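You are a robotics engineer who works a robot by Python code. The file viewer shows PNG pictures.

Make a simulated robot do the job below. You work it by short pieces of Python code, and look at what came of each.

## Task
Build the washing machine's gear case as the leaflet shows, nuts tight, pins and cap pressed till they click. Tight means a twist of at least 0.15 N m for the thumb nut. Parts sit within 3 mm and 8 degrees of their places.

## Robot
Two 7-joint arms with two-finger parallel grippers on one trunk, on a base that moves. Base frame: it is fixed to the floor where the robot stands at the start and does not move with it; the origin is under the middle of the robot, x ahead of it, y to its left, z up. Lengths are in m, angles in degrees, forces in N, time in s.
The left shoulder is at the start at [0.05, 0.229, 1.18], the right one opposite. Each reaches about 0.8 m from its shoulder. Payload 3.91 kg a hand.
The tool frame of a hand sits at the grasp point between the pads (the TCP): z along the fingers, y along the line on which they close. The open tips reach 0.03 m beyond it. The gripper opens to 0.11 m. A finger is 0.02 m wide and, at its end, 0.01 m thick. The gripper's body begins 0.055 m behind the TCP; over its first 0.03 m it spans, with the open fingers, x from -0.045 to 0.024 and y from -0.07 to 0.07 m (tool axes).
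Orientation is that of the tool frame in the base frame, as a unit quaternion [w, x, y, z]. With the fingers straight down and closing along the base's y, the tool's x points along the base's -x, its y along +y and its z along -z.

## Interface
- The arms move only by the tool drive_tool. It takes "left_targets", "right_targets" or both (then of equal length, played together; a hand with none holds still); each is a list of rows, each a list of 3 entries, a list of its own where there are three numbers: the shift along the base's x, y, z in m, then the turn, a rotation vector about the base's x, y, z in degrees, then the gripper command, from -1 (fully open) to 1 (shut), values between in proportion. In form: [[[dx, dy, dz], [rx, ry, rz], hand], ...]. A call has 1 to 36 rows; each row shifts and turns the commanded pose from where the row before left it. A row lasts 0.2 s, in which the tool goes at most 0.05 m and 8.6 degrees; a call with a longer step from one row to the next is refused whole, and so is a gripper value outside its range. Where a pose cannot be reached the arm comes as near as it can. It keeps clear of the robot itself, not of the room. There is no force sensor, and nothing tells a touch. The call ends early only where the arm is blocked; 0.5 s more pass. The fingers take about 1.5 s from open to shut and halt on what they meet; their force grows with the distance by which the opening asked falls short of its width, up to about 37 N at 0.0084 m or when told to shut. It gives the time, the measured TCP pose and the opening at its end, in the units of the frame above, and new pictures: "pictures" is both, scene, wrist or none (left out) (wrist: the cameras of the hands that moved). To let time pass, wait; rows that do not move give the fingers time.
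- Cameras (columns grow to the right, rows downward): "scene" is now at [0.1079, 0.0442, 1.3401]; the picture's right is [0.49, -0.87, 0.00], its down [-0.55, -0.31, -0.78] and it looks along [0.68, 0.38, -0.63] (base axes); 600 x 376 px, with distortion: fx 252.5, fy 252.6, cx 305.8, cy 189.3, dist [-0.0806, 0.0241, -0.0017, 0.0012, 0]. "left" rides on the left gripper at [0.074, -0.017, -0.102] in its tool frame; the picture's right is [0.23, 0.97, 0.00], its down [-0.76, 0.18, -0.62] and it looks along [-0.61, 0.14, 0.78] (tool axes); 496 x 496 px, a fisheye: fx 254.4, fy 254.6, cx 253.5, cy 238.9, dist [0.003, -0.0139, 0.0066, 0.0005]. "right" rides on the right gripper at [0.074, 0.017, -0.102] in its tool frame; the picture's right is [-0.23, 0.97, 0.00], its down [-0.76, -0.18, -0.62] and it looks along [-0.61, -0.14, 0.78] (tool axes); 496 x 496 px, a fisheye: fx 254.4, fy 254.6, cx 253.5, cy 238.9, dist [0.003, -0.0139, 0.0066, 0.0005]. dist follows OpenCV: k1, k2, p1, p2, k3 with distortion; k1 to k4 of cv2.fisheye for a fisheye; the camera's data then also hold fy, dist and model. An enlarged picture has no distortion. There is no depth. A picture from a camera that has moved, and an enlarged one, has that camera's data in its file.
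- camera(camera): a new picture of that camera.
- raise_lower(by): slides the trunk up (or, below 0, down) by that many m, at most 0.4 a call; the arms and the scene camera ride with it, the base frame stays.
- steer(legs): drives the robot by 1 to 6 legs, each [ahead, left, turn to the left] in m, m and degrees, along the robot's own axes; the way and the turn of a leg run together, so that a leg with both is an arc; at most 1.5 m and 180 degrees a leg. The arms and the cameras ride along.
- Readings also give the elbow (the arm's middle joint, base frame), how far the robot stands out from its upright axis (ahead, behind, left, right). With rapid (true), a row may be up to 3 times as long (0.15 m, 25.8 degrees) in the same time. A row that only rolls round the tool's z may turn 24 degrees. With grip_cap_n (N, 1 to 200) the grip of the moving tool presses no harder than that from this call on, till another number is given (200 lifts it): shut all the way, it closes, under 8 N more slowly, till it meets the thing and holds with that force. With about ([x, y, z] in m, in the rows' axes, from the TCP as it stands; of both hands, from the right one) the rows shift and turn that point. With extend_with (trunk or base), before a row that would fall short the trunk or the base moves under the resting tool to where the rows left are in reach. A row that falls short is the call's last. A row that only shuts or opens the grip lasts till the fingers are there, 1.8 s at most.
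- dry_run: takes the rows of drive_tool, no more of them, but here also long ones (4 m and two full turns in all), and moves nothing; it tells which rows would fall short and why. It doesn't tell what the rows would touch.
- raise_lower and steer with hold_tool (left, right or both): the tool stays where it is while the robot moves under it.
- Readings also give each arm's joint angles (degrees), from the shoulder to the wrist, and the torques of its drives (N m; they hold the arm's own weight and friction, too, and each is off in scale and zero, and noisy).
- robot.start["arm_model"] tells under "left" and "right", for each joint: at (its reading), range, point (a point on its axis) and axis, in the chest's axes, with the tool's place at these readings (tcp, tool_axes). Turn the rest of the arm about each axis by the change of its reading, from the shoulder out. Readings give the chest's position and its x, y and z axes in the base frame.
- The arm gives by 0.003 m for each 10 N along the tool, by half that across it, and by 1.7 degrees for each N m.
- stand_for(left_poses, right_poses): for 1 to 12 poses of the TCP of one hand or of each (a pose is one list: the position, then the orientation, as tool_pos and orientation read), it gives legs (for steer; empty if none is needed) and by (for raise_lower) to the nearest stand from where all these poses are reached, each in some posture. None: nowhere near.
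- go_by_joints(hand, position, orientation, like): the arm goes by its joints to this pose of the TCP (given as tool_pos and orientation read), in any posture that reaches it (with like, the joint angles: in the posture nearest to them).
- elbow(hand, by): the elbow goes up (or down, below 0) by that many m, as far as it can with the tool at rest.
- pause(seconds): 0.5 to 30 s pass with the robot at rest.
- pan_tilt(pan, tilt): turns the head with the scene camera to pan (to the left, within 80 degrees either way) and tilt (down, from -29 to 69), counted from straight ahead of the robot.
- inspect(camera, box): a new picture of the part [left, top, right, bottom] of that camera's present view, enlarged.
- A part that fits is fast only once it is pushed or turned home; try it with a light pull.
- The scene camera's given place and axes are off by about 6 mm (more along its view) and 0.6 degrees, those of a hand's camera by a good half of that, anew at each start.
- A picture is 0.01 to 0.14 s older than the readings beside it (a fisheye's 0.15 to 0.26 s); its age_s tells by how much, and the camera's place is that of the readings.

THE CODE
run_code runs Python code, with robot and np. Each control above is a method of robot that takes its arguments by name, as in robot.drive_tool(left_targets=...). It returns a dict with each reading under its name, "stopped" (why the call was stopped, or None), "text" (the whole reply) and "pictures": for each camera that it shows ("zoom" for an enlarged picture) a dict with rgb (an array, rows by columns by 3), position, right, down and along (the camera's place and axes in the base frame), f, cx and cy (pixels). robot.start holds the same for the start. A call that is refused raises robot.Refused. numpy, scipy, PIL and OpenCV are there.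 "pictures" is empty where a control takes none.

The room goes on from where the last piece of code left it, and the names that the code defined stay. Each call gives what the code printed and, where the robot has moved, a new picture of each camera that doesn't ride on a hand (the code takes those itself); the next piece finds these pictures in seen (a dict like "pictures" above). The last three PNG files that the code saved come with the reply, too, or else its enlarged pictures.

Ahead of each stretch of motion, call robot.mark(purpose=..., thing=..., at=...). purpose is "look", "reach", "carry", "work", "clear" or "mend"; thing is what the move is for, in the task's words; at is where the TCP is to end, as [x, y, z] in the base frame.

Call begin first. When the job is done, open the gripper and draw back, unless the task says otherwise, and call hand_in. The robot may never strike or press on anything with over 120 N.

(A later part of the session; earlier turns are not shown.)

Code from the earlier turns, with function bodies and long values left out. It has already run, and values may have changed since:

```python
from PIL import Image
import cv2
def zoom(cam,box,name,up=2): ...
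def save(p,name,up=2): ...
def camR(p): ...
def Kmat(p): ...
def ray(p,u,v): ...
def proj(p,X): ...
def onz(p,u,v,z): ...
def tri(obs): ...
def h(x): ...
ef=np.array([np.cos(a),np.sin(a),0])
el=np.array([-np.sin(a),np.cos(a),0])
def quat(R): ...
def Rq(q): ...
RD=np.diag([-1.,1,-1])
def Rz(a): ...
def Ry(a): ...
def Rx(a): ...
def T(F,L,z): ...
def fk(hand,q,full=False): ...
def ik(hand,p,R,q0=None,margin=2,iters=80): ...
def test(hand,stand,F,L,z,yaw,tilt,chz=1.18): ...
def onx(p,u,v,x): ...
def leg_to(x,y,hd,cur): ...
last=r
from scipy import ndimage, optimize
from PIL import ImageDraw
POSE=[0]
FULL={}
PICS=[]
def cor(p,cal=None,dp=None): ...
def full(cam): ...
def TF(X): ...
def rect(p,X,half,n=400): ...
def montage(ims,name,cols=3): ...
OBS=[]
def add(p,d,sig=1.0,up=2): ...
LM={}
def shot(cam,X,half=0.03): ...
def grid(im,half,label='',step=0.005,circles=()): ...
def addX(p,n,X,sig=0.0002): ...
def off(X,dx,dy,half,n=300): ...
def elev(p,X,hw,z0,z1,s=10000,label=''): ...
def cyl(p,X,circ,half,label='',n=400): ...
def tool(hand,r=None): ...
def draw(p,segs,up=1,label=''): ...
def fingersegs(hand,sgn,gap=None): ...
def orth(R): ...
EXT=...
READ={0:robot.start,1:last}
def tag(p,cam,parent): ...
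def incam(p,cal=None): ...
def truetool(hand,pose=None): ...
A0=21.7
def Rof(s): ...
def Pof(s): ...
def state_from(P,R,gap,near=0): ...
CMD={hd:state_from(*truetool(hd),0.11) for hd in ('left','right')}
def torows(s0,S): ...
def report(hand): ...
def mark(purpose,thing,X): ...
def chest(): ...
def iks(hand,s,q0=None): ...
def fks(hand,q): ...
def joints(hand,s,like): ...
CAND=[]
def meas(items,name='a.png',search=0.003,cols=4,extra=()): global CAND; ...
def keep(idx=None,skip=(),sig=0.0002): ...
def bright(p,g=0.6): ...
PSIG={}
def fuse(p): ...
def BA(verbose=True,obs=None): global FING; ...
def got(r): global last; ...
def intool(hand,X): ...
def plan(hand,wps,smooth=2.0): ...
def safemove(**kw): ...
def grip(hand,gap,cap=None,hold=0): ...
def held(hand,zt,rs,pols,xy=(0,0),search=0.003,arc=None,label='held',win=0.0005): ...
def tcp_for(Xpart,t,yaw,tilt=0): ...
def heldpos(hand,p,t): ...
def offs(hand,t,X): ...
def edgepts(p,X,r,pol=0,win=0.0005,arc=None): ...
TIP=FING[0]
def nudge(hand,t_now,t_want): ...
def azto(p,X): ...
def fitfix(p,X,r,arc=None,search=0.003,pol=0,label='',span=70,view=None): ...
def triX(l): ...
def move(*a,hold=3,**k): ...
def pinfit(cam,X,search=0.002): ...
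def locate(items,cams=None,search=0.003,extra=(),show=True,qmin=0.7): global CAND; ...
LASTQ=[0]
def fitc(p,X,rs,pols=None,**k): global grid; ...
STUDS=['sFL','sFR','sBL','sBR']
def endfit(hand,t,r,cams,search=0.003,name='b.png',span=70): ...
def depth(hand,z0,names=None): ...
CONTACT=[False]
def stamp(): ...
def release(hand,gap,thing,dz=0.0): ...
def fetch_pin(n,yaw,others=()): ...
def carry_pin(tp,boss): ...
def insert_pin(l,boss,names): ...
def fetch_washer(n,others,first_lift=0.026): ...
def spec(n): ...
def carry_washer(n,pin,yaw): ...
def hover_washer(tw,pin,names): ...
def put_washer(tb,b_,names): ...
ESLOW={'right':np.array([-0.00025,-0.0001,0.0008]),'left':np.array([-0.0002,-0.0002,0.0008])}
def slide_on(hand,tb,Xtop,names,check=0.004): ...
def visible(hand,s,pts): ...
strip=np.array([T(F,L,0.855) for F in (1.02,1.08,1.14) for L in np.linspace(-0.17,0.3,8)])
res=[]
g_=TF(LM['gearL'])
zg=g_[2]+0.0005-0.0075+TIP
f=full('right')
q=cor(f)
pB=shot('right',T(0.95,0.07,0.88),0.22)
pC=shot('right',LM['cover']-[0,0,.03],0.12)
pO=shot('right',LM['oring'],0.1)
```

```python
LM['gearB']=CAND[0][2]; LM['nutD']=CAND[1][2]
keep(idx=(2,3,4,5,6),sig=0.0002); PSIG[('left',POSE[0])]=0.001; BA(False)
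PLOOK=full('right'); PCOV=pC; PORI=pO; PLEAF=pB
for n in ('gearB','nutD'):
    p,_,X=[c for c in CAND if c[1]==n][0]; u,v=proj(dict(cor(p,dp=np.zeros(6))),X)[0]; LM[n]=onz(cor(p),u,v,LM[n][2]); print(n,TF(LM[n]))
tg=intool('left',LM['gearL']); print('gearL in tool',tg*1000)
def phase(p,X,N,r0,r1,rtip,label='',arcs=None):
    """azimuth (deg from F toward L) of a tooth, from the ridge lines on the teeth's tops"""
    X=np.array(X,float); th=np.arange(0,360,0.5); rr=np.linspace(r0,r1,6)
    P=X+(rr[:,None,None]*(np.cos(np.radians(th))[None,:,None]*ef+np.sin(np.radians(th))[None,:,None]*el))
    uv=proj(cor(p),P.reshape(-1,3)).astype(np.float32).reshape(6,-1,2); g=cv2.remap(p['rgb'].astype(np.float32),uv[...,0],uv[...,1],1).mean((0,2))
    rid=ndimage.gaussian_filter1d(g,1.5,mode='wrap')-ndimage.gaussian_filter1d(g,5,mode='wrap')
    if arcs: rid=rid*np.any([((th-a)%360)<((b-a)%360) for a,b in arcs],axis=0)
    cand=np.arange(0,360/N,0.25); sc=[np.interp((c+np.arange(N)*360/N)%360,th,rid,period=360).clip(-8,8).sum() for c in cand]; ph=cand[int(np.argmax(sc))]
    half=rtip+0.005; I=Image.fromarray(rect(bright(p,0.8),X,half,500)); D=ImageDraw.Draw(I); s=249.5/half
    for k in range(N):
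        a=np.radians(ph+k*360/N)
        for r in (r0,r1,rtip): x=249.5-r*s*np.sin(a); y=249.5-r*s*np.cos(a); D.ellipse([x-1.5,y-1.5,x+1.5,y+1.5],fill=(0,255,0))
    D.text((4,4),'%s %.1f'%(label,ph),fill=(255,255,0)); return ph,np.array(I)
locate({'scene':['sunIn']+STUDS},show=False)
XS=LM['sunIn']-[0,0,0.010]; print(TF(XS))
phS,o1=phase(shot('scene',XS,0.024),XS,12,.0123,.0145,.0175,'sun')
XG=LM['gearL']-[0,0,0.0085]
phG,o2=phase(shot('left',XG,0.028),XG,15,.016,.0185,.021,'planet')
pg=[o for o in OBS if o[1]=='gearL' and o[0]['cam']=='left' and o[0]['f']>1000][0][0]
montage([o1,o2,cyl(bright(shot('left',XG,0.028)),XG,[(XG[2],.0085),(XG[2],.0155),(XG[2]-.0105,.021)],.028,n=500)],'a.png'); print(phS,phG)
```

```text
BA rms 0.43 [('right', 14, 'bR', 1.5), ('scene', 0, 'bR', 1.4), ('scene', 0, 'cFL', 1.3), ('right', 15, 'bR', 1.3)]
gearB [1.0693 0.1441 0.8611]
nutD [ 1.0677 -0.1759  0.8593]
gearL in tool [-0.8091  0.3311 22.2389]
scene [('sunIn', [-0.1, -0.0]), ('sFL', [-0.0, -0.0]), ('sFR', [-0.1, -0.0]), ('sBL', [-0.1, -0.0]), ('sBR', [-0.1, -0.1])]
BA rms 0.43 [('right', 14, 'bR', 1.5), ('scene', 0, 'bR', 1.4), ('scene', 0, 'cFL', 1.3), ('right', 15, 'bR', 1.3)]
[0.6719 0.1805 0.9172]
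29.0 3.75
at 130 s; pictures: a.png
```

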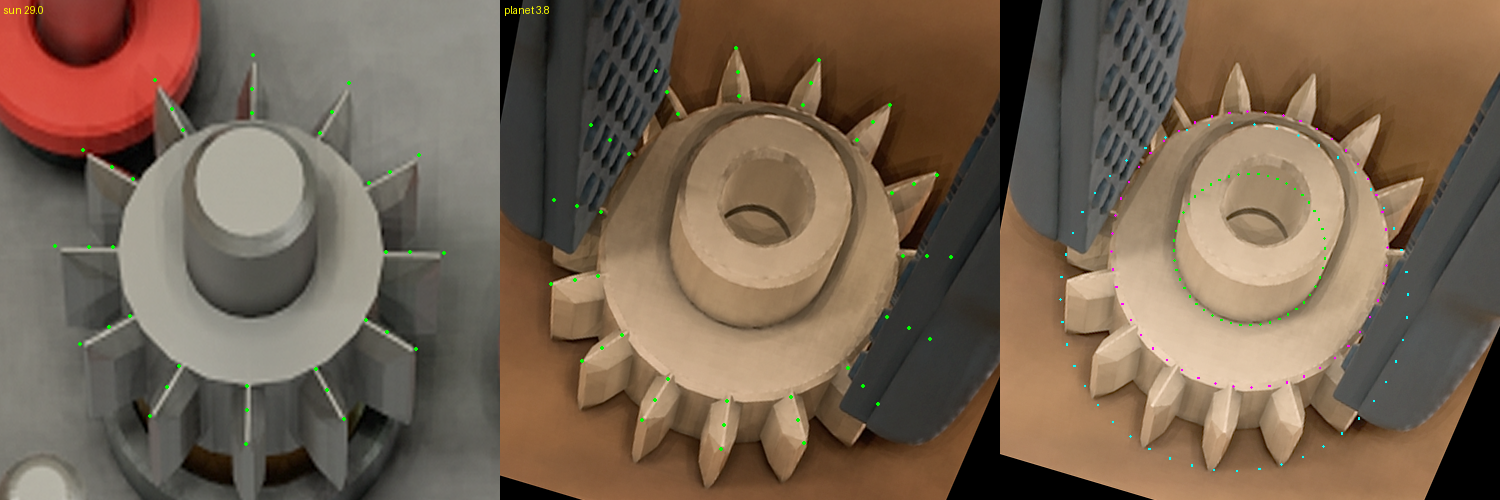

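```python
def azof(X): d=TF(X)-TF(LM['cen']); return np.degrees(np.arctan2(d[1],d[0]))
def want_phase(pin,phS):
    a=azof(LM[pin]); e=(phS-a+15)%30-15      # sun tooth's lead over the line of centres
    return (a-e*12/15)%24
def wrap(x,p): return (x+p/2)%p-p/2
HP=0.0209
grip('left',0,cap=30,hold=0)
yaw=CMD['left'][3]+wrap(want_phase('TF',phS)-phG,24); print(yaw)
tb=np.array([tg[0],0,tg[2]+HP]); x=TF(tcp_for(LM['TF']+[0,0,0.005],tb,yaw)); g2=TF(LM['gearR']); print(x,g2)
mark('carry','planet gear',T(x[0],x[1],0.948))
safemove(left=[dict(dz=0.03,v=0.02),dict(F=0.65,L=0.34,z=0.995),dict(F=x[0],L=x[1],z=0.995,yaw=yaw),dict(z=x[2],v=0.007)],
         right=[dict(F=0.80,L=-0.27,z=1.10,yaw=95,tilt=0,roll=0),dict(F=g2[0]+0.005,L=g2[1],z=0.96,yaw=60,gap=0.03)])
def hover_gear(hand,tg,pin,cams,names,r=(.00425,.0085)):
    locate({hand:names,'scene':['sunIn']+STUDS},show=False)
    P,R=truetool(hand); X0=P+R@np.array([tg[0],0,tg[2]]); l=[]; ims=[]
    for cam in cams:
        p=shot(cam,X0,0.028); X,rr,ov=fitc(p,X0,list(r),[1,0],search=0.002,view=0.024); l.append((p,X)); ims.append(cv2.resize(ov,(500,500))); print(cam,((TF(X)-TF(X0))*1000).round(2),rr*1000,LASTQ)
    ph,o=phase(l[0][0],l[0][1]-[0,0,.0085],15,.016,.0185,.021,'planet'); ims.append(o); print('phase',ph,'want',want_phase(pin,phS))
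    montage(ims,'a.png',4); return l,ph
l,ph=hover_gear('left',tg,'TF',('left','scene'),['sunIn','TN','TR']+STUDS)
```

```text
left gap 0.0158 
-28.097279307258816
[0.7006 0.1973 0.9778] [ 0.6672 -0.3558  0.8619]
18 rows: every row is in reach
left cmd [  0.7006   0.1973   0.9778 -28.0973   0.       0.       0.    ] | meas-cmd mm [0.5 1.3 0.4] deg [-0.3 -0.1 -0.1] gap 0.0158 q [78, 19, -80, 107, 81, -99, 58]
right cmd [ 0.6722 -0.3558  0.96   60.      0.      0.      0.03  ] | meas-cmd mm [-1.4 -0.9 -2.9] deg [ 0.2  0.2 -0.2] gap 0.0302 q [87, 95, -93, 98, 89, -84, -56]
left [('sunIn', [-0.1, -0.3]), ('sFL', [-0.0, -0.6]), ('sFR', [0.2, -0.3]), ('sBL', [-0.2, -0.2])]
scene [('sunIn', [-0.1, -0.1]), ('sFL', [-0.0, -0.0]), ('sFR', [-0.0, -0.0]), ('sBL', [-0.0, -0.1]), ('sBR', [0.0, -0.1])]
BA rms 0.42 [('right', 14, 'bR', 1.5), ('scene', 0, 'bR', 1.4), ('scene', 0, 'cFL', 1.3), ('right', 15, 'bR', 1.3)]
left [-0.17 -0.06  0.  ] [4.2124 8.4489] [0.8]
scene [-0.05 -0.17  0.  ] [4.2584 8.4416] [0.56]
phase 5.25 want 5.673743026746877
at 135 s; pictures: scene, a.png
```

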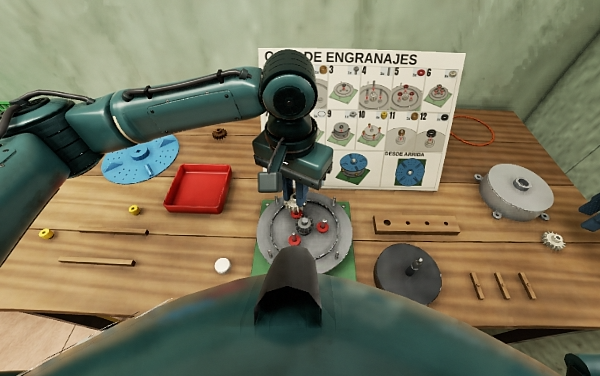

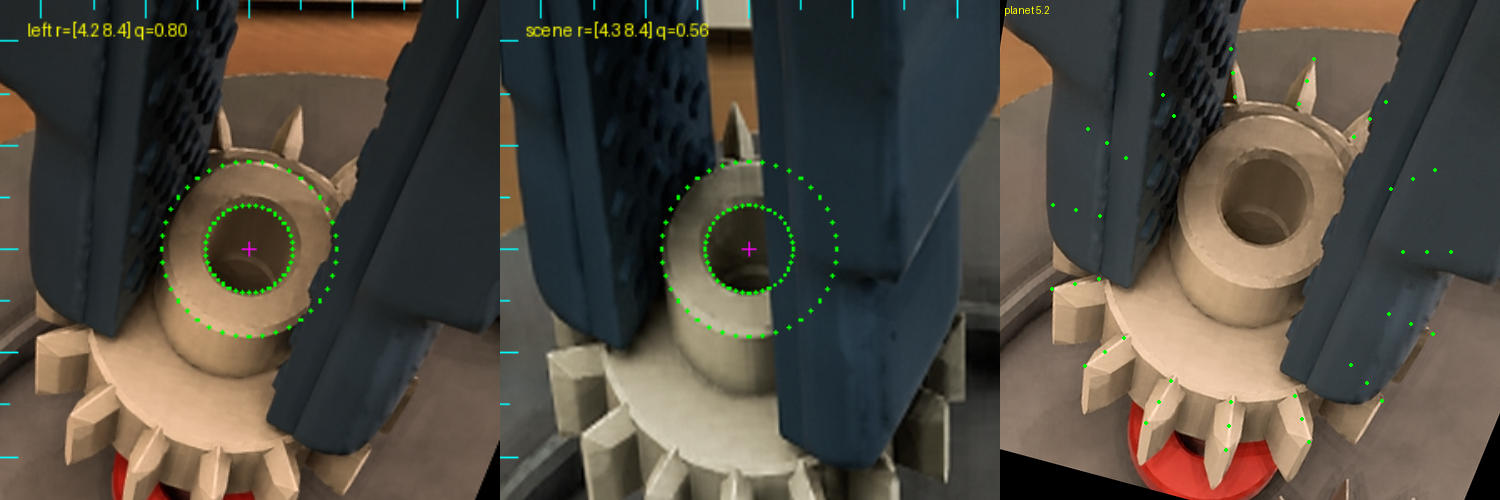

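```python
te=intool('left',l[0][1]); tb=te+[0,0,HP]; print(te*1000)
def put_gear(hand,tb,b_,names,te):
    dp=slide_on(hand,tb,LM['T'+b_],names,check=0.005)
    t1,ov1,p1=held(hand,te[2],[.00425,.0085],[1,0],search=0.002,xy=te[:2])
    if dp>0.0035 and np.abs(t1-te).max()<0.0008:
        d=offs(hand,tb,LM['b'+b_]+[0,0,0.0052])
        CONTACT[0]=True
        move(**{hand:[dict(dF=d[0],dL=d[1],dz=d[2],v=0.004)]},smooth=1)
        locate({hand:names},show=False); offs(hand,tb,LM['b'+b_]+[0,0,.0045]); CONTACT[0]=False
    P,R=truetool(hand); montage([cv2.resize(ov1,(496,496))]+[bright(shot(c_,P+R@tb+[0,0,.008],0.032))['rgb'] for c_ in (hand,'scene')],'b.png')
put_gear('left',tb,'F',['sunIn']+STUDS,te)
```

```text
[-0.6852 -0.131  22.2392]
target - part (F,L,z) mm [ 0.08 -0.54 -5.26] | true-cmd [0.15 0.59 0.26] tilt [-0.08 -0.04]
left cmd [  0.7009   0.1972   0.967  -28.0973   0.       0.       0.    ] | meas-cmd mm [0.2 0.  4.4] deg [-0.3  0.  -0.2] gap 0.0158 q [78, 18, -80, 107, 80, -99, 58]
left [('sunIn', [0.3, 0.6]), ('sFL', [0.2, 0.7]), ('sFR', [0.2, 0.4]), ('sBL', [0.4, 0.8])]
BA rms 0.42 [('right', 14, 'bR', 1.5), ('scene', 0, 'bR', 1.4), ('scene', 0, 'cFL', 1.3), ('right', 15, 'bR', 1.3)]
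true-cmd [ 0.48 -0.86  4.49] depth mm 1.31
held in tool [-0.71 -0.09 22.24] r [4.22 8.45]
at 136 s; pictures: scene, b.png
```

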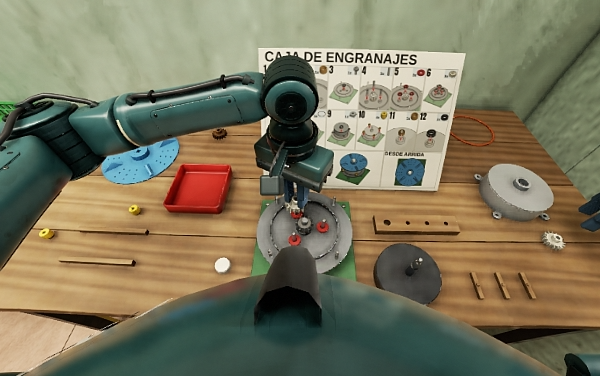

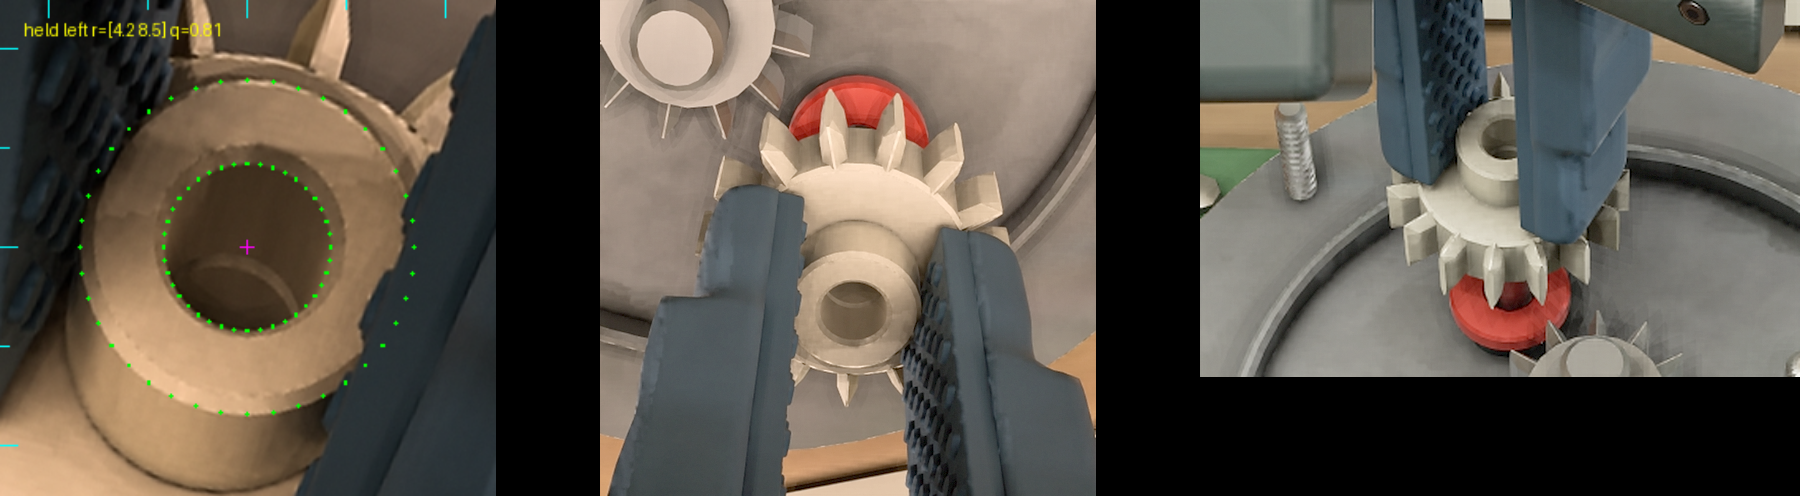

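```python
def reseat(hand,tb,Xtop,names,relief,check=0.005,gain=1.2,add=(0,0)):
    d=offs(hand,tb,Xtop); zt0=truetool(hand)[0][2]+d[2]; CONTACT[0]=True
    move(**{hand:[dict(dz=relief,v=0.003),dict(dF=gain*d[0]+add[0],dL=gain*d[1]+add[1],rows=2),dict(z=zt0-0.0005-check,v=0.002)]},smooth=1)
    dp=depth(hand,zt0,names); CONTACT[0]=False; offs(hand,tb,Xtop); return dp
dp=reseat('left',tb,LM['TF'],['sunIn']+STUDS,0.003)
P,R=truetool('left'); montage([bright(shot(c_,P+R@tb+[0,0,.008],0.032))['rgb'] for c_ in ('left','scene')],'b.png')
```

```text
target - part (F,L,z) mm [-0.53  1.11  1.31] | true-cmd [ 0.48 -0.86  4.49] tilt [-0.   -0.21]
left cmd [  0.7003   0.1986   0.9673 -28.0973   0.       0.       0.    ] | meas-cmd mm [ 0.5 -0.   3.3] deg [-0.3  0.  -0.2] gap 0.0158 q [77, 19, -80, 108, 80, -99, 58]
left [('sunIn', [0.7, 1.0]), ('sFL', [0.8, 0.9]), ('sFR', [0.8, 1.0]), ('sBL', [0.6, 0.9])]
BA rms 0.42 [('right', 14, 'bR', 1.5), ('scene', 0, 'bR', 1.4), ('scene', 0, 'cFL', 1.3), ('right', 15, 'bR', 1.3)]
true-cmd [-0.11 -0.85  4.13] depth mm 1.37
target - part (F,L,z) mm [ 0.69 -0.21  1.37] | true-cmd [-0.11 -0.85  4.13] tilt [ 0.01 -0.22]
at 138 s; pictures: scene, b.png
```

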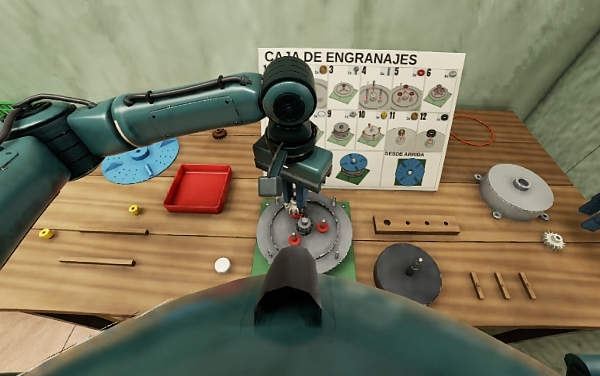

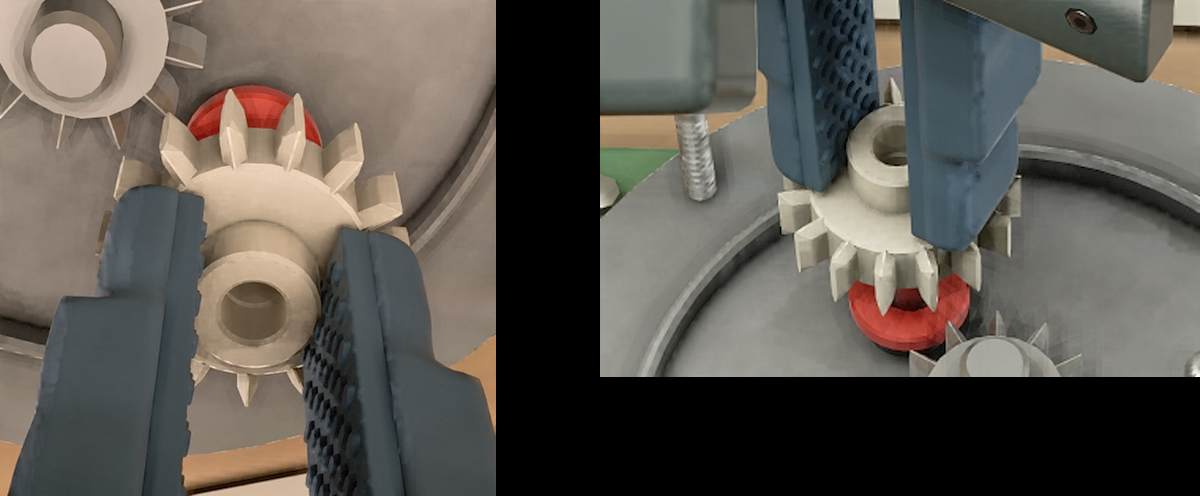

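```python
def covers(p,X,m=0.005):
    q=cor(p)
    if (X-q['position'])@q['along']<0.02: return False
    uv=proj(q,[X+m*ef,X-m*ef,X+m*el,X-m*el]); H,W=p['rgb'].shape[:2]
    return (uv[:,0]>0).all() and (uv[:,0]<W).all() and (uv[:,1]>0).all() and (uv[:,1]<H).all()
fitted={(o[0]['cam'],o[0]['pose']) for o in OBS}
for n,nm in (('TF','a.png'),('TR','b.png'),('TN','c.png')):
    best={}
    for p in PICS:
        if p['pose']>=46 and p['f']>700 and (p['cam'],p['pose']) in fitted and covers(p,LM[n]):
            k=(p['cam'],p['pose'])
            if k not in best or p['f']>best[k]['f']: best[k]=p
    ims=[cyl(bright(p,0.8),LM[n],[(LM[n][2],.0028),(LM[n][2]-.0012,.004)],0.007,'%s %d id%d'%(k[0],k[1],p['id']),n=220) for k,p in best.items()]
    montage(ims[:27],nm,9)
```

```text
at 138 s; pictures: a.png, b.png, c.png
```

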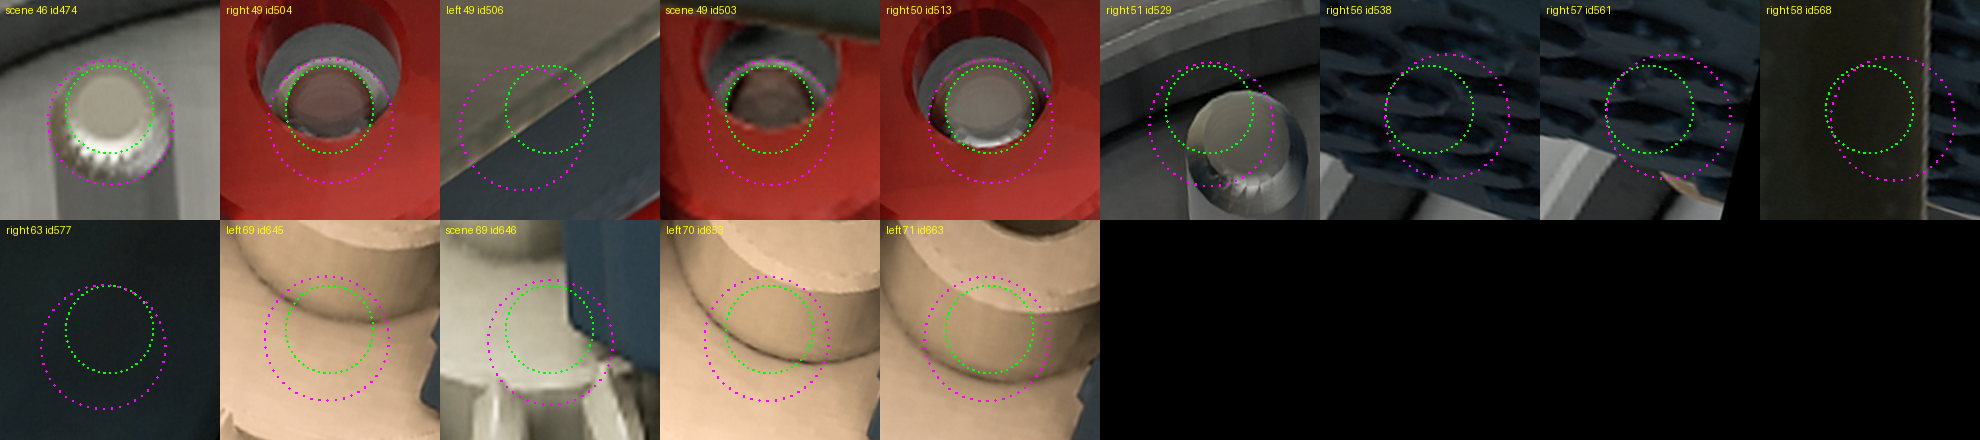

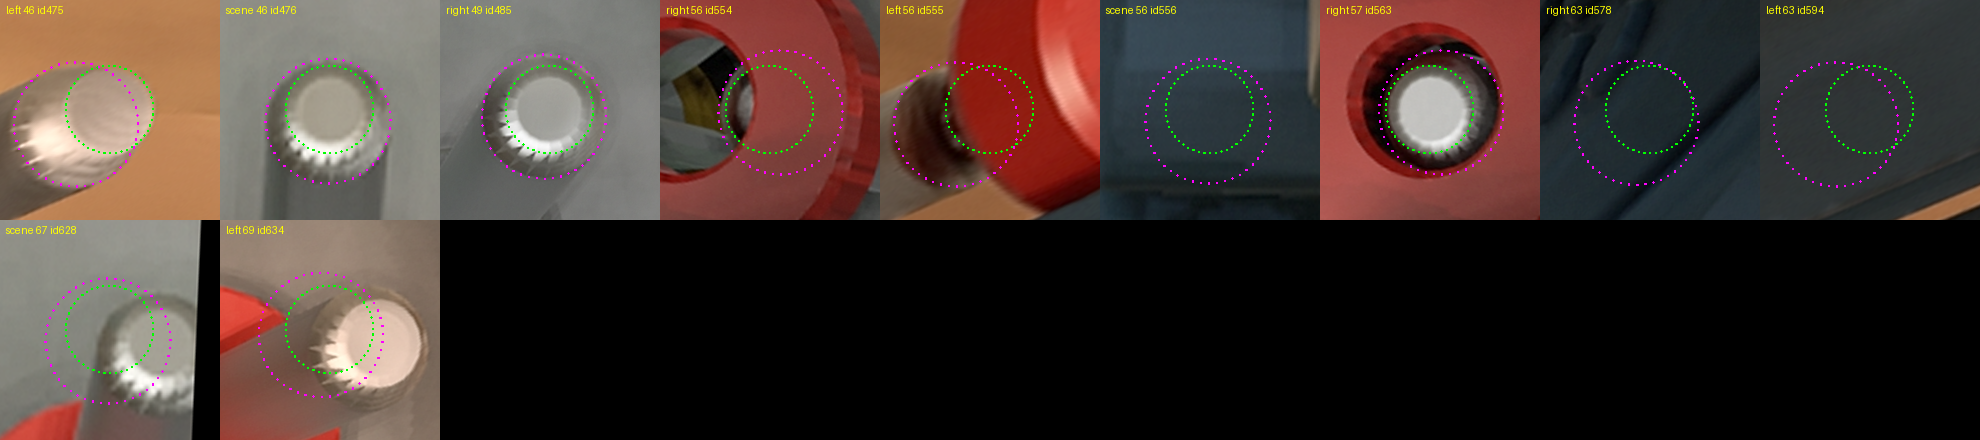

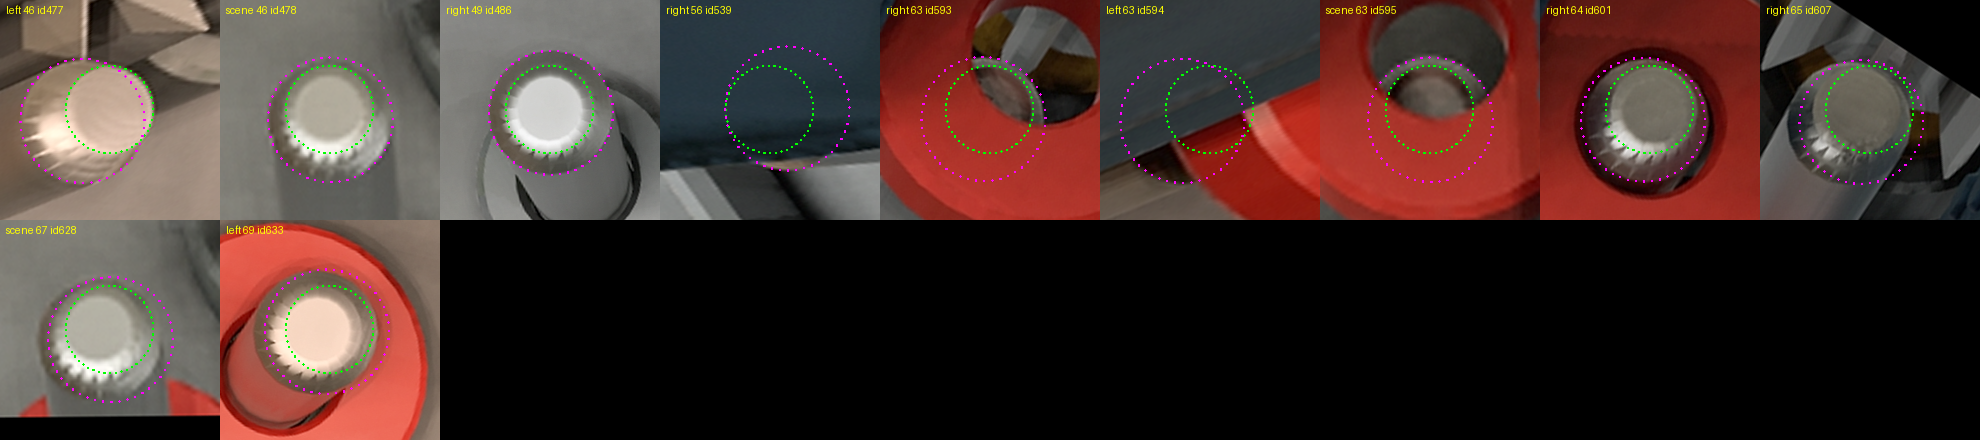

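```python
ims=[]
for p in PICS:
    if p['cam']=='right' and p['f']>1200 and 20<p['pose']<45 and READ[p['pose']]['right_finger_gap']<0.008:
        qi=incam(p); uv=proj(qi,[[0,0,0.016],[0,0,0.02]])
        if (uv>20).all() and (uv<476).all():
            print(p['id'],p['pose'],int(p['f']),READ[p['pose']]['right_tool_pos'])
            I=Image.fromarray(bright(p)['rgb']); D=ImageDraw.Draw(I)
            for z_,r_,col in ((0.016,.004,(0,255,0)),(0.0148,.0028,(255,0,255))):
                t_=np.linspace(0,2*np.pi,30); uv=proj(qi,np.c_[r_*np.cos(t_),r_*np.sin(t_),z_+0*t_])
                for u,v in uv: D.ellipse([u-1,v-1,u+1,v+1],fill=col)
            D.text((4,4),'%d %d'%(p['id'],p['pose']),fill=(255,255,0)); ims.append(np.array(I))
montage(ims[:8],'a.png',4)
# pin R and N now
X0=LM['TR']; a=off(X0,57,13.5,.007,220); b_=off(X0,53,12,.007,220)
print('R',(TF(triX([(PICS[628],a),(PICS[634],b_)]))-TF(LM['bR']))*1000)
X0=LM['TN']; print('N',(TF(triX([(PICS[628],off(X0,-11,-2,.007,220)),(PICS[633],off(X0,-10,-1,.007,220))]))-TF(LM['bN']))*1000)
```

```text
317 22 1850 [0.5792, 0.4425, 0.9578]
320 22 1850 [0.5792, 0.4425, 0.9578]
335 23 1850 [0.5782, 0.4428, 0.95]
347 24 1850 [0.578, 0.442, 0.9443]
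358 25 1850 [0.5785, 0.4421, 0.9448]
380 31 1850 [0.5693, 0.3838, 0.9555]
401 34 1850 [0.5683, 0.3847, 0.9434]
435 40 1850 [0.5224, 0.4198, 0.9577]
441 40 1850 [0.5224, 0.4198, 0.9577]
459 43 1850 [0.5248, 0.4227, 0.9437]
tri [0.6705 0.1441 0.9292] resid mm [0.04 0.04]
R [-0.9917 -2.5933 29.0899]
tri [0.6434 0.1986 0.9299] resid mm [0.02 0.02]
N [ 0.1608  0.6424 29.834 ]
at 138 s; pictures: a.png
```

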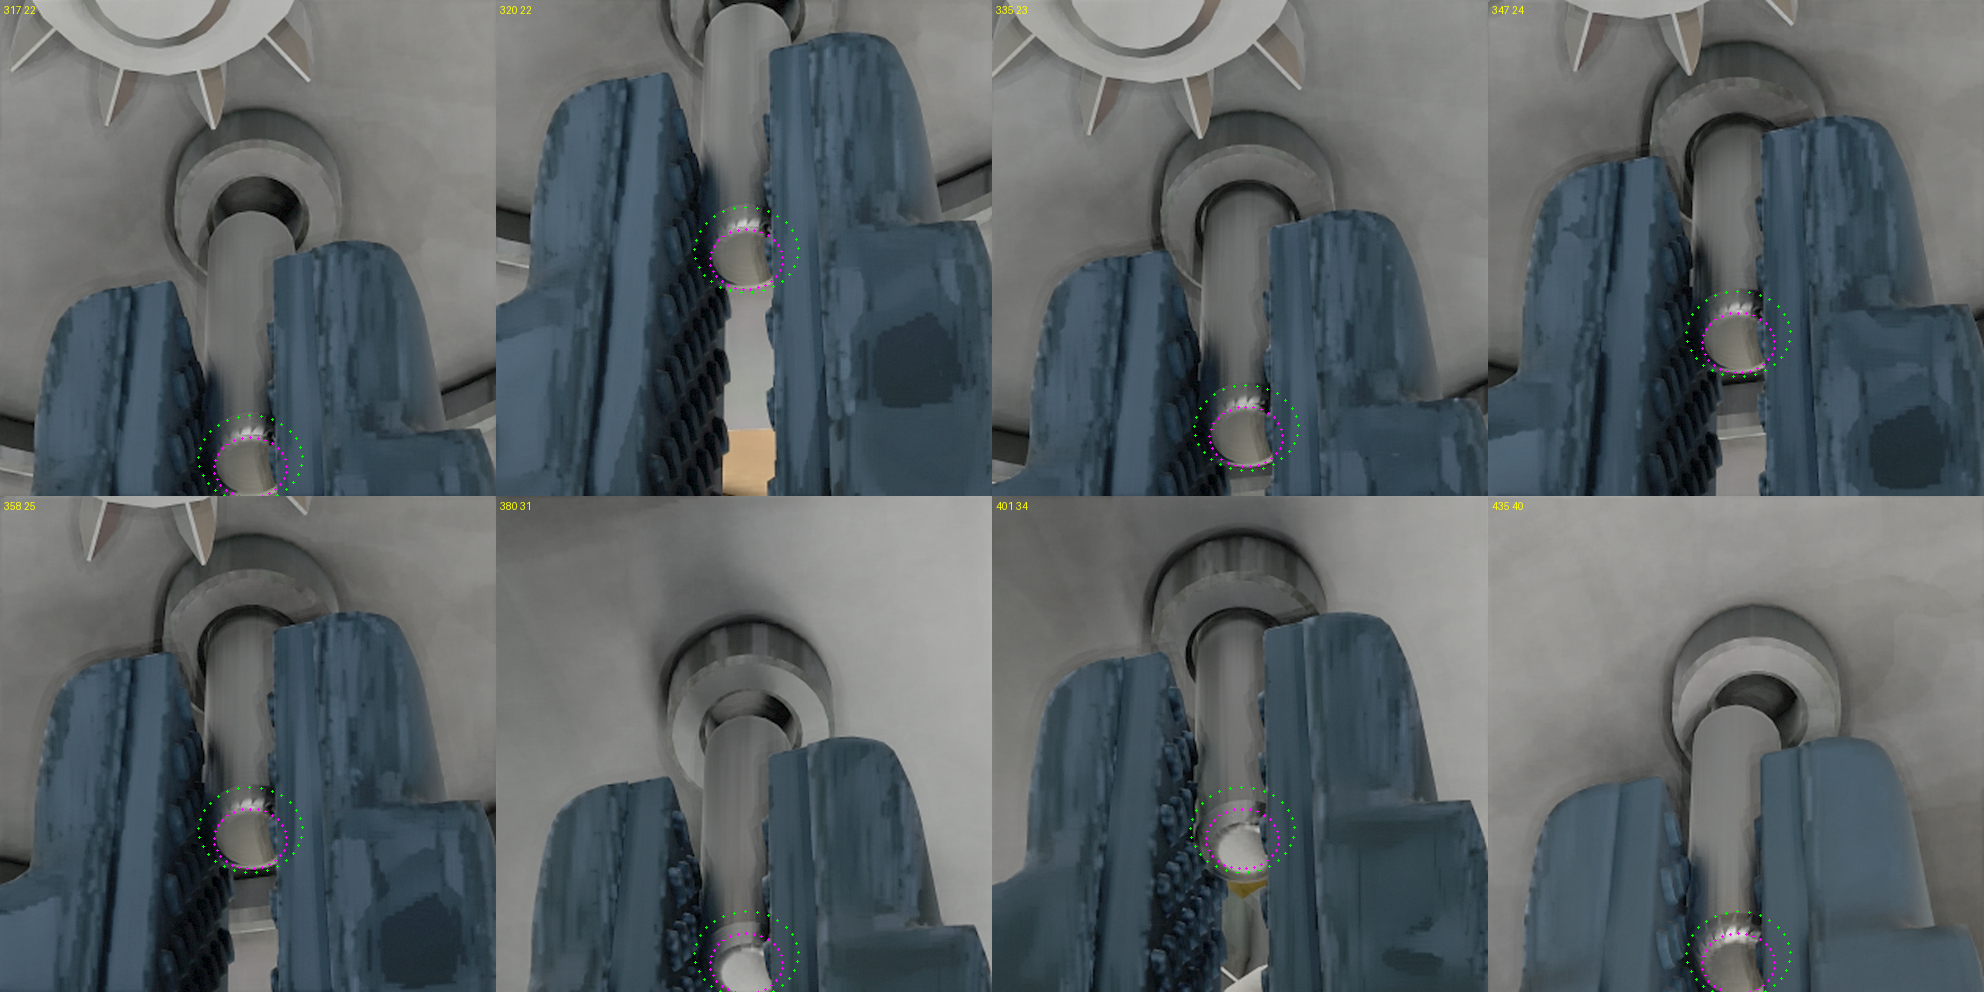

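```python
def force(hand,k,k0):
    r=READ[k]; q=r[hand+'_joint angles']; p,R,P,A=fk(hand,q,True); J=np.cross(A,p-P)
    dt=np.array(r[hand+'_joint torques'])-np.array(READ[k0][hand+'_joint torques'])
    w=np.array([1/.35,1/.35,1/.25,1/.25,1/.08,1/.08,1/.08]); F=np.linalg.lstsq(J*w[:,None],dt*w,rcond=None)[0]
    return F,dt
for k0,ks in ((22,(23,24,25,26,27)),(31,(32,33,34,35,36)),(40,(41,42,43,44,45)),(49,(50,51)),(56,(57,58)),(63,(64,65))):
    for k in ks:
        F,dt=force('right',k,k0); print(k0,k,F.round(1),dt.round(2),READ[k]['right_tool_pos'][2],READ[k]['right_finger_gap'])
    print()
for k in (70,71): print(force('left',k,69))
```

```text
22 23 [ 0.6  1.  -7.1] [-2.29 -0.52 -1.98 -0.33 -0.16  0.15  0.01] 0.95 0.0065
22 24 [  1.9   3.2 -19.7] [-5.95 -0.69 -5.56 -1.02 -0.43  0.56  0.01] 0.9443 0.0065
22 25 [ 3.1 -0.   6.6] [ 2.44  0.2   2.56 -0.44 -0.64 -0.04  0.  ] 0.9448 0.0065
22 26 [ 2.3  0.9 -0.7] [-0.08 -0.1   0.31 -0.29 -0.53  0.12  0.03] 0.9448 0.0065
22 27 [ 0.1  0.5 -1.9] [-0.95 -0.2  -0.36  0.18 -0.08  0.07  0.02] 0.9447 0.0174

31 32 [-4.4  0.1 -3. ] [-2.09 -0.32 -1.27  1.09  0.89  0.08 -0.01] 0.9488 0.0063
31 33 [ -0.8   3.6 -19. ] [-5.72 -0.73 -5.2  -0.29  0.14  0.73 -0.01] 0.9423 0.0063
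31 34 [-4.8  0.6  6.9] [ 0.52 -0.92  1.84  1.57  0.93  0.16 -0.01] 0.9434 0.0063
31 35 [-4.1  1.7 -0.3] [-1.61 -1.5   0.05  1.09  0.78  0.32 -0.02] 0.9434 0.0063
31 36 [ 0.1 -0.  -0.5] [-0.74  0.79  0.21 -0.23  0.04  0.03 -0.05] 0.9439 0.0181

40 41 [-0.7  0.8 -6.3] [-1.85 -0.51 -1.85  0.03  0.07  0.15 -0.02] 0.948 0.0066
40 42 [  0.3   2.1 -19.5] [-4.93 -0.35 -5.64 -0.74 -0.17  0.37 -0.02] 0.9425 0.0066
40 43 [ 2.8 -0.5  8.9] [ 3.1   0.23  2.79 -0.36 -0.54 -0.2  -0.04] 0.9437 0.0066
40 44 [ 2.   0.8 -0.2] [ 0.32 -0.69  0.22 -0.23 -0.51  0.    0.01] 0.9438 0.0066
40 45 [-0.2 -0.1  1. ] [ 0.34 -0.65  0.22 -0.19  0.06 -0.05 -0.06] 0.9427 0.0186

49 50 [ 0.2  0.2 -2.1] [-0.52 -0.32 -0.67 -0.02 -0.08  0.02  0.01] 0.9567 0.0211
49 51 [-1.  -2.1 -2.7] [-1.03  0.37 -1.46  0.29  0.13 -0.43  0.  ] 0.9276 0.0211

56 57 [ 0.2  0.3 -0.1] [-0.11 -0.32  0.08  0.05 -0.07  0.02  0.03] 0.9547 0.0208
56 58 [-2.7 -0.9 -1.7] [-1.06 -0.81 -1.14  0.9   0.46 -0.21 -0.01] 0.9317 0.0208

63 64 [-0.1  0.1 -0.3] [-0.24 -0.17 -0.04  0.22 -0.03  0.01  0.01] 0.951 0.0212
63 65 [-2.1  0.7 -0.5] [-0.68 -0.94 -0.29  0.92  0.29  0.17  0.01] 0.9293 0.0212

(array([ 0.5178, -0.7663, -9.3563]), array([-3.02, -0.08, -2.76, -0.3 , -0.16,  0.11, -0.02]))
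(array([-0.3236,  0.7212, -7.4439]), array([-2.67,  0.49, -2.34, -0.19,  0.02, -0.16, -0.01]))
at 138 s; pictures: none, as the robot has not moved
```

```python
mark('mend','planet gear',Pof(CMD['left'])+[0,0,0.038])
safemove(left=[dict(dz=0.038,dF=0.006,dL=-0.002,v=0.012)])
OBS[:]=[o for o in OBS if o[1] not in('TF','TR','TN')]
locate({'left':['sunIn']+STUDS,'scene':['sunIn']+STUDS},show=False)
def pintop(b_,cams,guess=None,search=0.004):
    X0=LM['b'+b_]+[0,0,0.029] if guess is None else guess; l=[];ims=[]
    for cam in cams:
        p=shot(cam,X0,0.012); X,ov=fitfix(p,X0,0.0021,arc='all',search=search,pol=-1,view=0.007); l.append((p,X)); ims.append(ov); print(b_,cam,((TF(X)-TF(LM['b'+b_]))*1000).round(2))
    return l,ims
l,ims=pintop('F',('left','scene')); montage(ims,'a.png')
```

```text
9 rows: every row is in reach
left cmd [  0.7063   0.1966   1.0053 -28.0973   0.       0.       0.    ] | meas-cmd mm [0.  1.3 1.9] deg [-0.1 -0.1 -0.1] gap 0.0158 q [85, 18, -81, 106, 87, -98, 58]
left [('sunIn', [0.4, 0.3]), ('sFL', [0.6, -0.2]), ('sFR', [0.9, 0.4]), ('sBL', [0.1, 0.2]), ('sBR', [0.3, 0.6])]
scene [('sunIn', [-0.0, 0.0]), ('sFL', [-0.0, 0.0]), ('sFR', [-0.0, 0.0]), ('sBL', [0.0, 0.0]), ('sBR', [-0.0, -0.0])]
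BA rms 0.42 [('right', 14, 'bR', 1.5), ('scene', 0, 'bR', 1.4), ('scene', 0, 'cFL', 1.3), ('right', 15, 'bR', 1.3)]
F left [-3.58  0.02 29.  ]
F scene [-4.16 -0.4  29.  ]
at 140 s; pictures: scene, a.png
```

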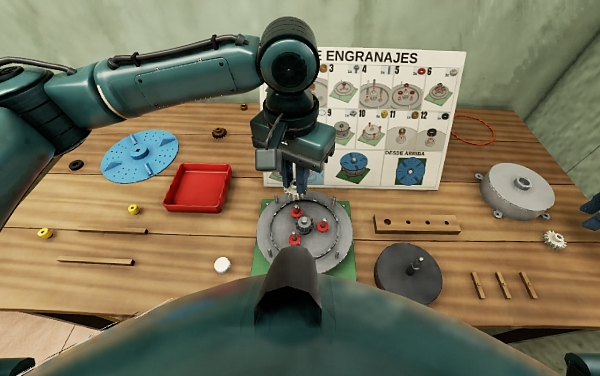

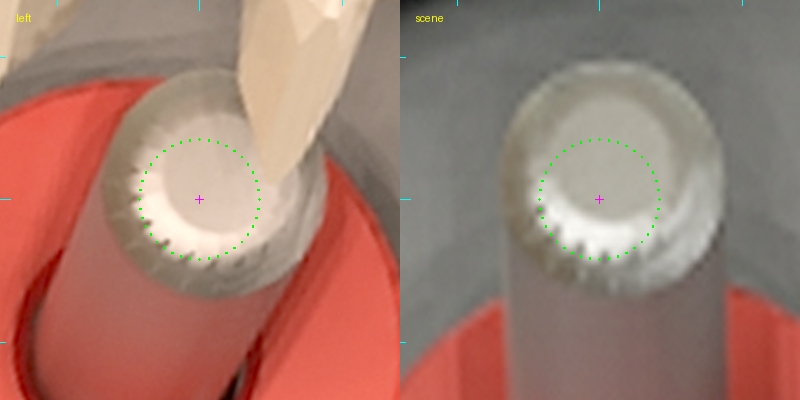

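```python
Xt=triX([(l[0][0],off(l[0][1],21.5,-27.5,.007,400)),(l[1][0],off(l[1][1],14.5,-41.5,.007,400))]); print((TF(Xt)-TF(LM['bF']))*1000)
LM['TF']=Xt
mark('carry','planet gear',T(x[0],x[1],0.948))
def thread_gear(hand,tb,Xt,names,check=0.004,yaw=None):
    d=offs(hand,tb,Xt); e=TF(truetool(hand)[0])-CMD[hand][:3]; zt0=truetool(hand)[0][2]+d[2]
    dd=d+0.5*(e-ESLOW[hand])*[1,1,0]; CONTACT[0]=True
    w=dict(dF=dd[0],dL=dd[1],z=zt0+0.002,v=0.008)
    if yaw is not None: w['yaw']=yaw
    move(**{hand:[w,dict(z=zt0-0.0005-check,v=0.002)]},smooth=1)
    dp=depth(hand,zt0,names); CONTACT[0]=False; offs(hand,tb,Xt); return dp
def seat_gear(hand,tb,b_,names):
    d=offs(hand,tb,LM['b'+b_]+[0,0,0.005]); CONTACT[0]=True
    move(**{hand:[dict(dF=d[0],dL=d[1],dz=-0.004,v=0.002),dict(dz=d[2]+0.004,v=0.004)]},smooth=1)
    locate({hand:names},show=False); d=offs(hand,tb,LM['b'+b_]+[0,0,.0045]); CONTACT[0]=False; return d
dp=thread_gear('left',tb,Xt,['sunIn']+STUDS)
if dp>0.003: seat_gear('left',tb,'F',['sunIn']+STUDS)
P,R=truetool('left'); montage([bright(shot(c_,P+R@tb+[0,0,.008],0.032))['rgb'] for c_ in ('left','scene')],'b.png')
```

```text
tri [0.6992 0.1959 0.9286] resid mm [0.05 0.05]
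[-2.4064 -0.8408 28.5187]
target - part (F,L,z) mm [ -7.05  -0.54 -34.78] | true-cmd [-0.46  0.33  1.26] tilt [-0.08 -0.06]
left cmd [  0.6991   0.1963   0.9672 -28.0973   0.       0.       0.    ] | meas-cmd mm [ 0.1 -0.1  0.7] deg [-0.1 -0.1 -0. ] gap 0.0158 q [81, 19, -84, 108, 83, -96, 59]
left [('sunIn', [0.4, 0.4]), ('sFL', [0.2, 0.5]), ('sFR', [0.3, 0.1]), ('sBL', [0.5, 0.7])]
BA rms 0.42 [('right', 14, 'bR', 1.5), ('scene', 0, 'bR', 1.4), ('scene', 0, 'cFL', 1.3), ('right', 15, 'bR', 1.3)]
true-cmd [-0.44 -0.36  0.18] depth mm 4.32
target - part (F,L,z) mm [0.1  0.38 4.32] | true-cmd [-0.44 -0.36  0.18] tilt [-0.1  -0.01]
target - part (F,L,z) mm [  2.51   1.23 -19.19] | true-cmd [-0.44 -0.36  0.18] tilt [-0.1  -0.01]
left cmd [  0.7016   0.1975   0.9481 -28.0973   0.       0.       0.    ] | meas-cmd mm [ 0.1 -0.3 -1.2] deg [-0.1 -0.1 -0.1] gap 0.0158 q [79, 19, -86, 107, 80, -94, 58]
left [('sunIn', [0.5, 0.2]), ('sFL', [0.4, 0.2]), ('sFR', [0.5, 0.1])]
BA rms 0.42 [('right', 14, 'bR', 1.5), ('scene', 0, 'bR', 1.4), ('scene', 0, 'cFL', 1.3), ('right', 15, 'bR', 1.3)]
target - part (F,L,z) mm [ 0.11 -0.23 -0.02] | true-cmd [-0.49 -0.08 -0.31] tilt [-0.12 -0.09]
at 145 s; pictures: scene, b.png
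```

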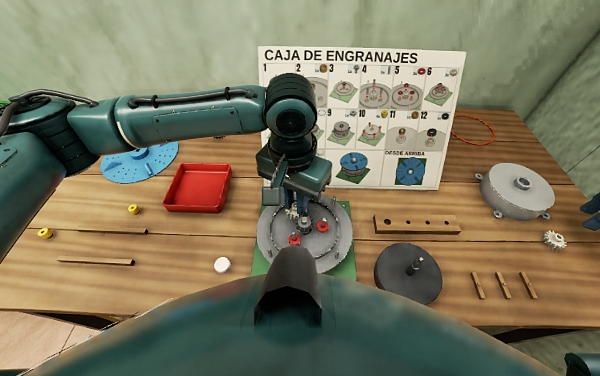

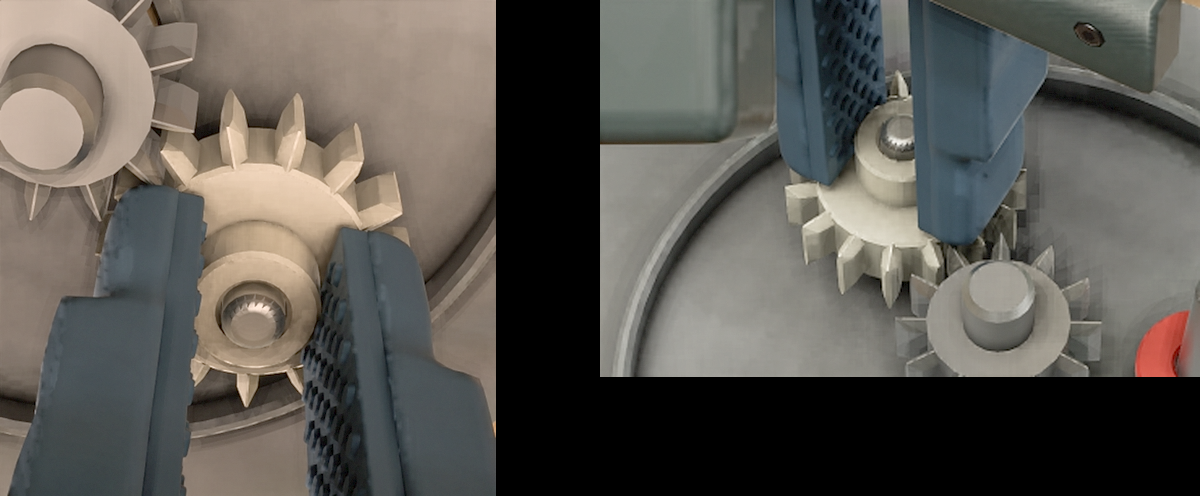

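```python
release('left',0.024,'planet gear')
tF=TF(LM['bF']); tR=TF(LM['bR'])+[-0.001,-0.0026,0]; tN=TF(LM['bN'])+[0.0002,0.0006,0]
zt_=LM['bF'][2]+0.0285+TIP; zup=zt_+0.008; zpr=zt_-0.0105
mark('mend','pins',T(tF[0],tF[1],zt_))
CONTACT[0]=True
move(left=[dict(z=zup,v=0.01),dict(gap=0.0,rows=3),dict(z=zt_+0.001,v=0.004),dict(z=zpr,v=0.003)],smooth=1,hold=2,grip_cap_n=200)
print('F', force('left',POSE[0],69)[0]); locate({'left':['sunIn']+STUDS},show=False); print('tip z',(truetool('left')[0][2]-TIP-LM['bF'][2])*1000)
for nm,t_ in (('R',tR),('N',tN)):
    mark('mend','pins',T(t_[0],t_[1],zt_))
    move(left=[dict(z=zup,v=0.008),dict(F=t_[0],L=t_[1],v=0.025),dict(z=zt_+0.002,v=0.004),dict(z=zpr,v=0.003)],smooth=1,hold=2)
    print(nm,force('left',POSE[0],69)[0]); locate({'left':['sunIn']+STUDS},show=False); print('tip z',(truetool('left')[0][2]-TIP-LM['bF'][2])*1000)
CONTACT[0]=False
```

```text
left gap 0.024 
left cmd [  0.7016   0.1975   0.947  -28.0973   0.       0.       0.    ] | meas-cmd mm [ 1.3 -0.  11.7] deg [-0.   0.5  0. ] gap 0.0000 q [80, 19, -84, 107, 81, -95, 58]
F [  0.3114  -2.6896 -23.9298]
left [('sunIn', [1.4, 1.1]), ('sFL', [1.2, 1.2]), ('sFR', [1.3, 0.9]), ('sBL', [1.4, 1.3])]
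BA rms 0.42 [('right', 14, 'bR', 1.5), ('scene', 0, 'bR', 1.4), ('scene', 0, 'cFL', 1.3), ('right', 15, 'bR', 1.3)]
tip z 28.708037461661394
left cmd [  0.6705   0.1441   0.947  -28.0973   0.       0.       0.    ] | meas-cmd mm [ 0.8  0.4 11.8] deg [-0.   0.2 -0.1] gap 0.0000 q [79, 9, -85, 105, 80, -95, 66]
R [ -0.4192  -2.9024 -23.6859]
left [('sunIn', [-0.0, 1.0]), ('sFL', [-0.2, 0.9]), ('sFR', [-0.1, 0.8])]
BA rms 0.41 [('right', 14, 'bR', 1.5), ('scene', 0, 'bR', 1.4), ('scene', 0, 'cFL', 1.3), ('right', 15, 'bR', 1.3)]
tip z 29.040890652041405
left cmd [  0.6434   0.1985   0.947  -28.0973   0.       0.       0.    ] | meas-cmd mm [ 0.5 -2.   9.9] deg [-0.3  0.5 -0.1] gap 0.0000 q [79, 20, -86, 118, 81, -95, 69]
N [  0.3244  -1.3067 -26.3811]
left [('sFL', [0.7, -0.4]), ('sFR', [0.7, -0.3])]
BA rms 0.41 [('right', 14, 'bR', 1.5), ('scene', 0, 'bR', 1.4), ('scene', 0, 'cFL', 1.3), ('right', 15, 'bR', 1.3)]
tip z 28.4782260821399
at 155 s; pictures: scene, 894_zoom.png, 895_zoom.png, 896_zoom.png
```

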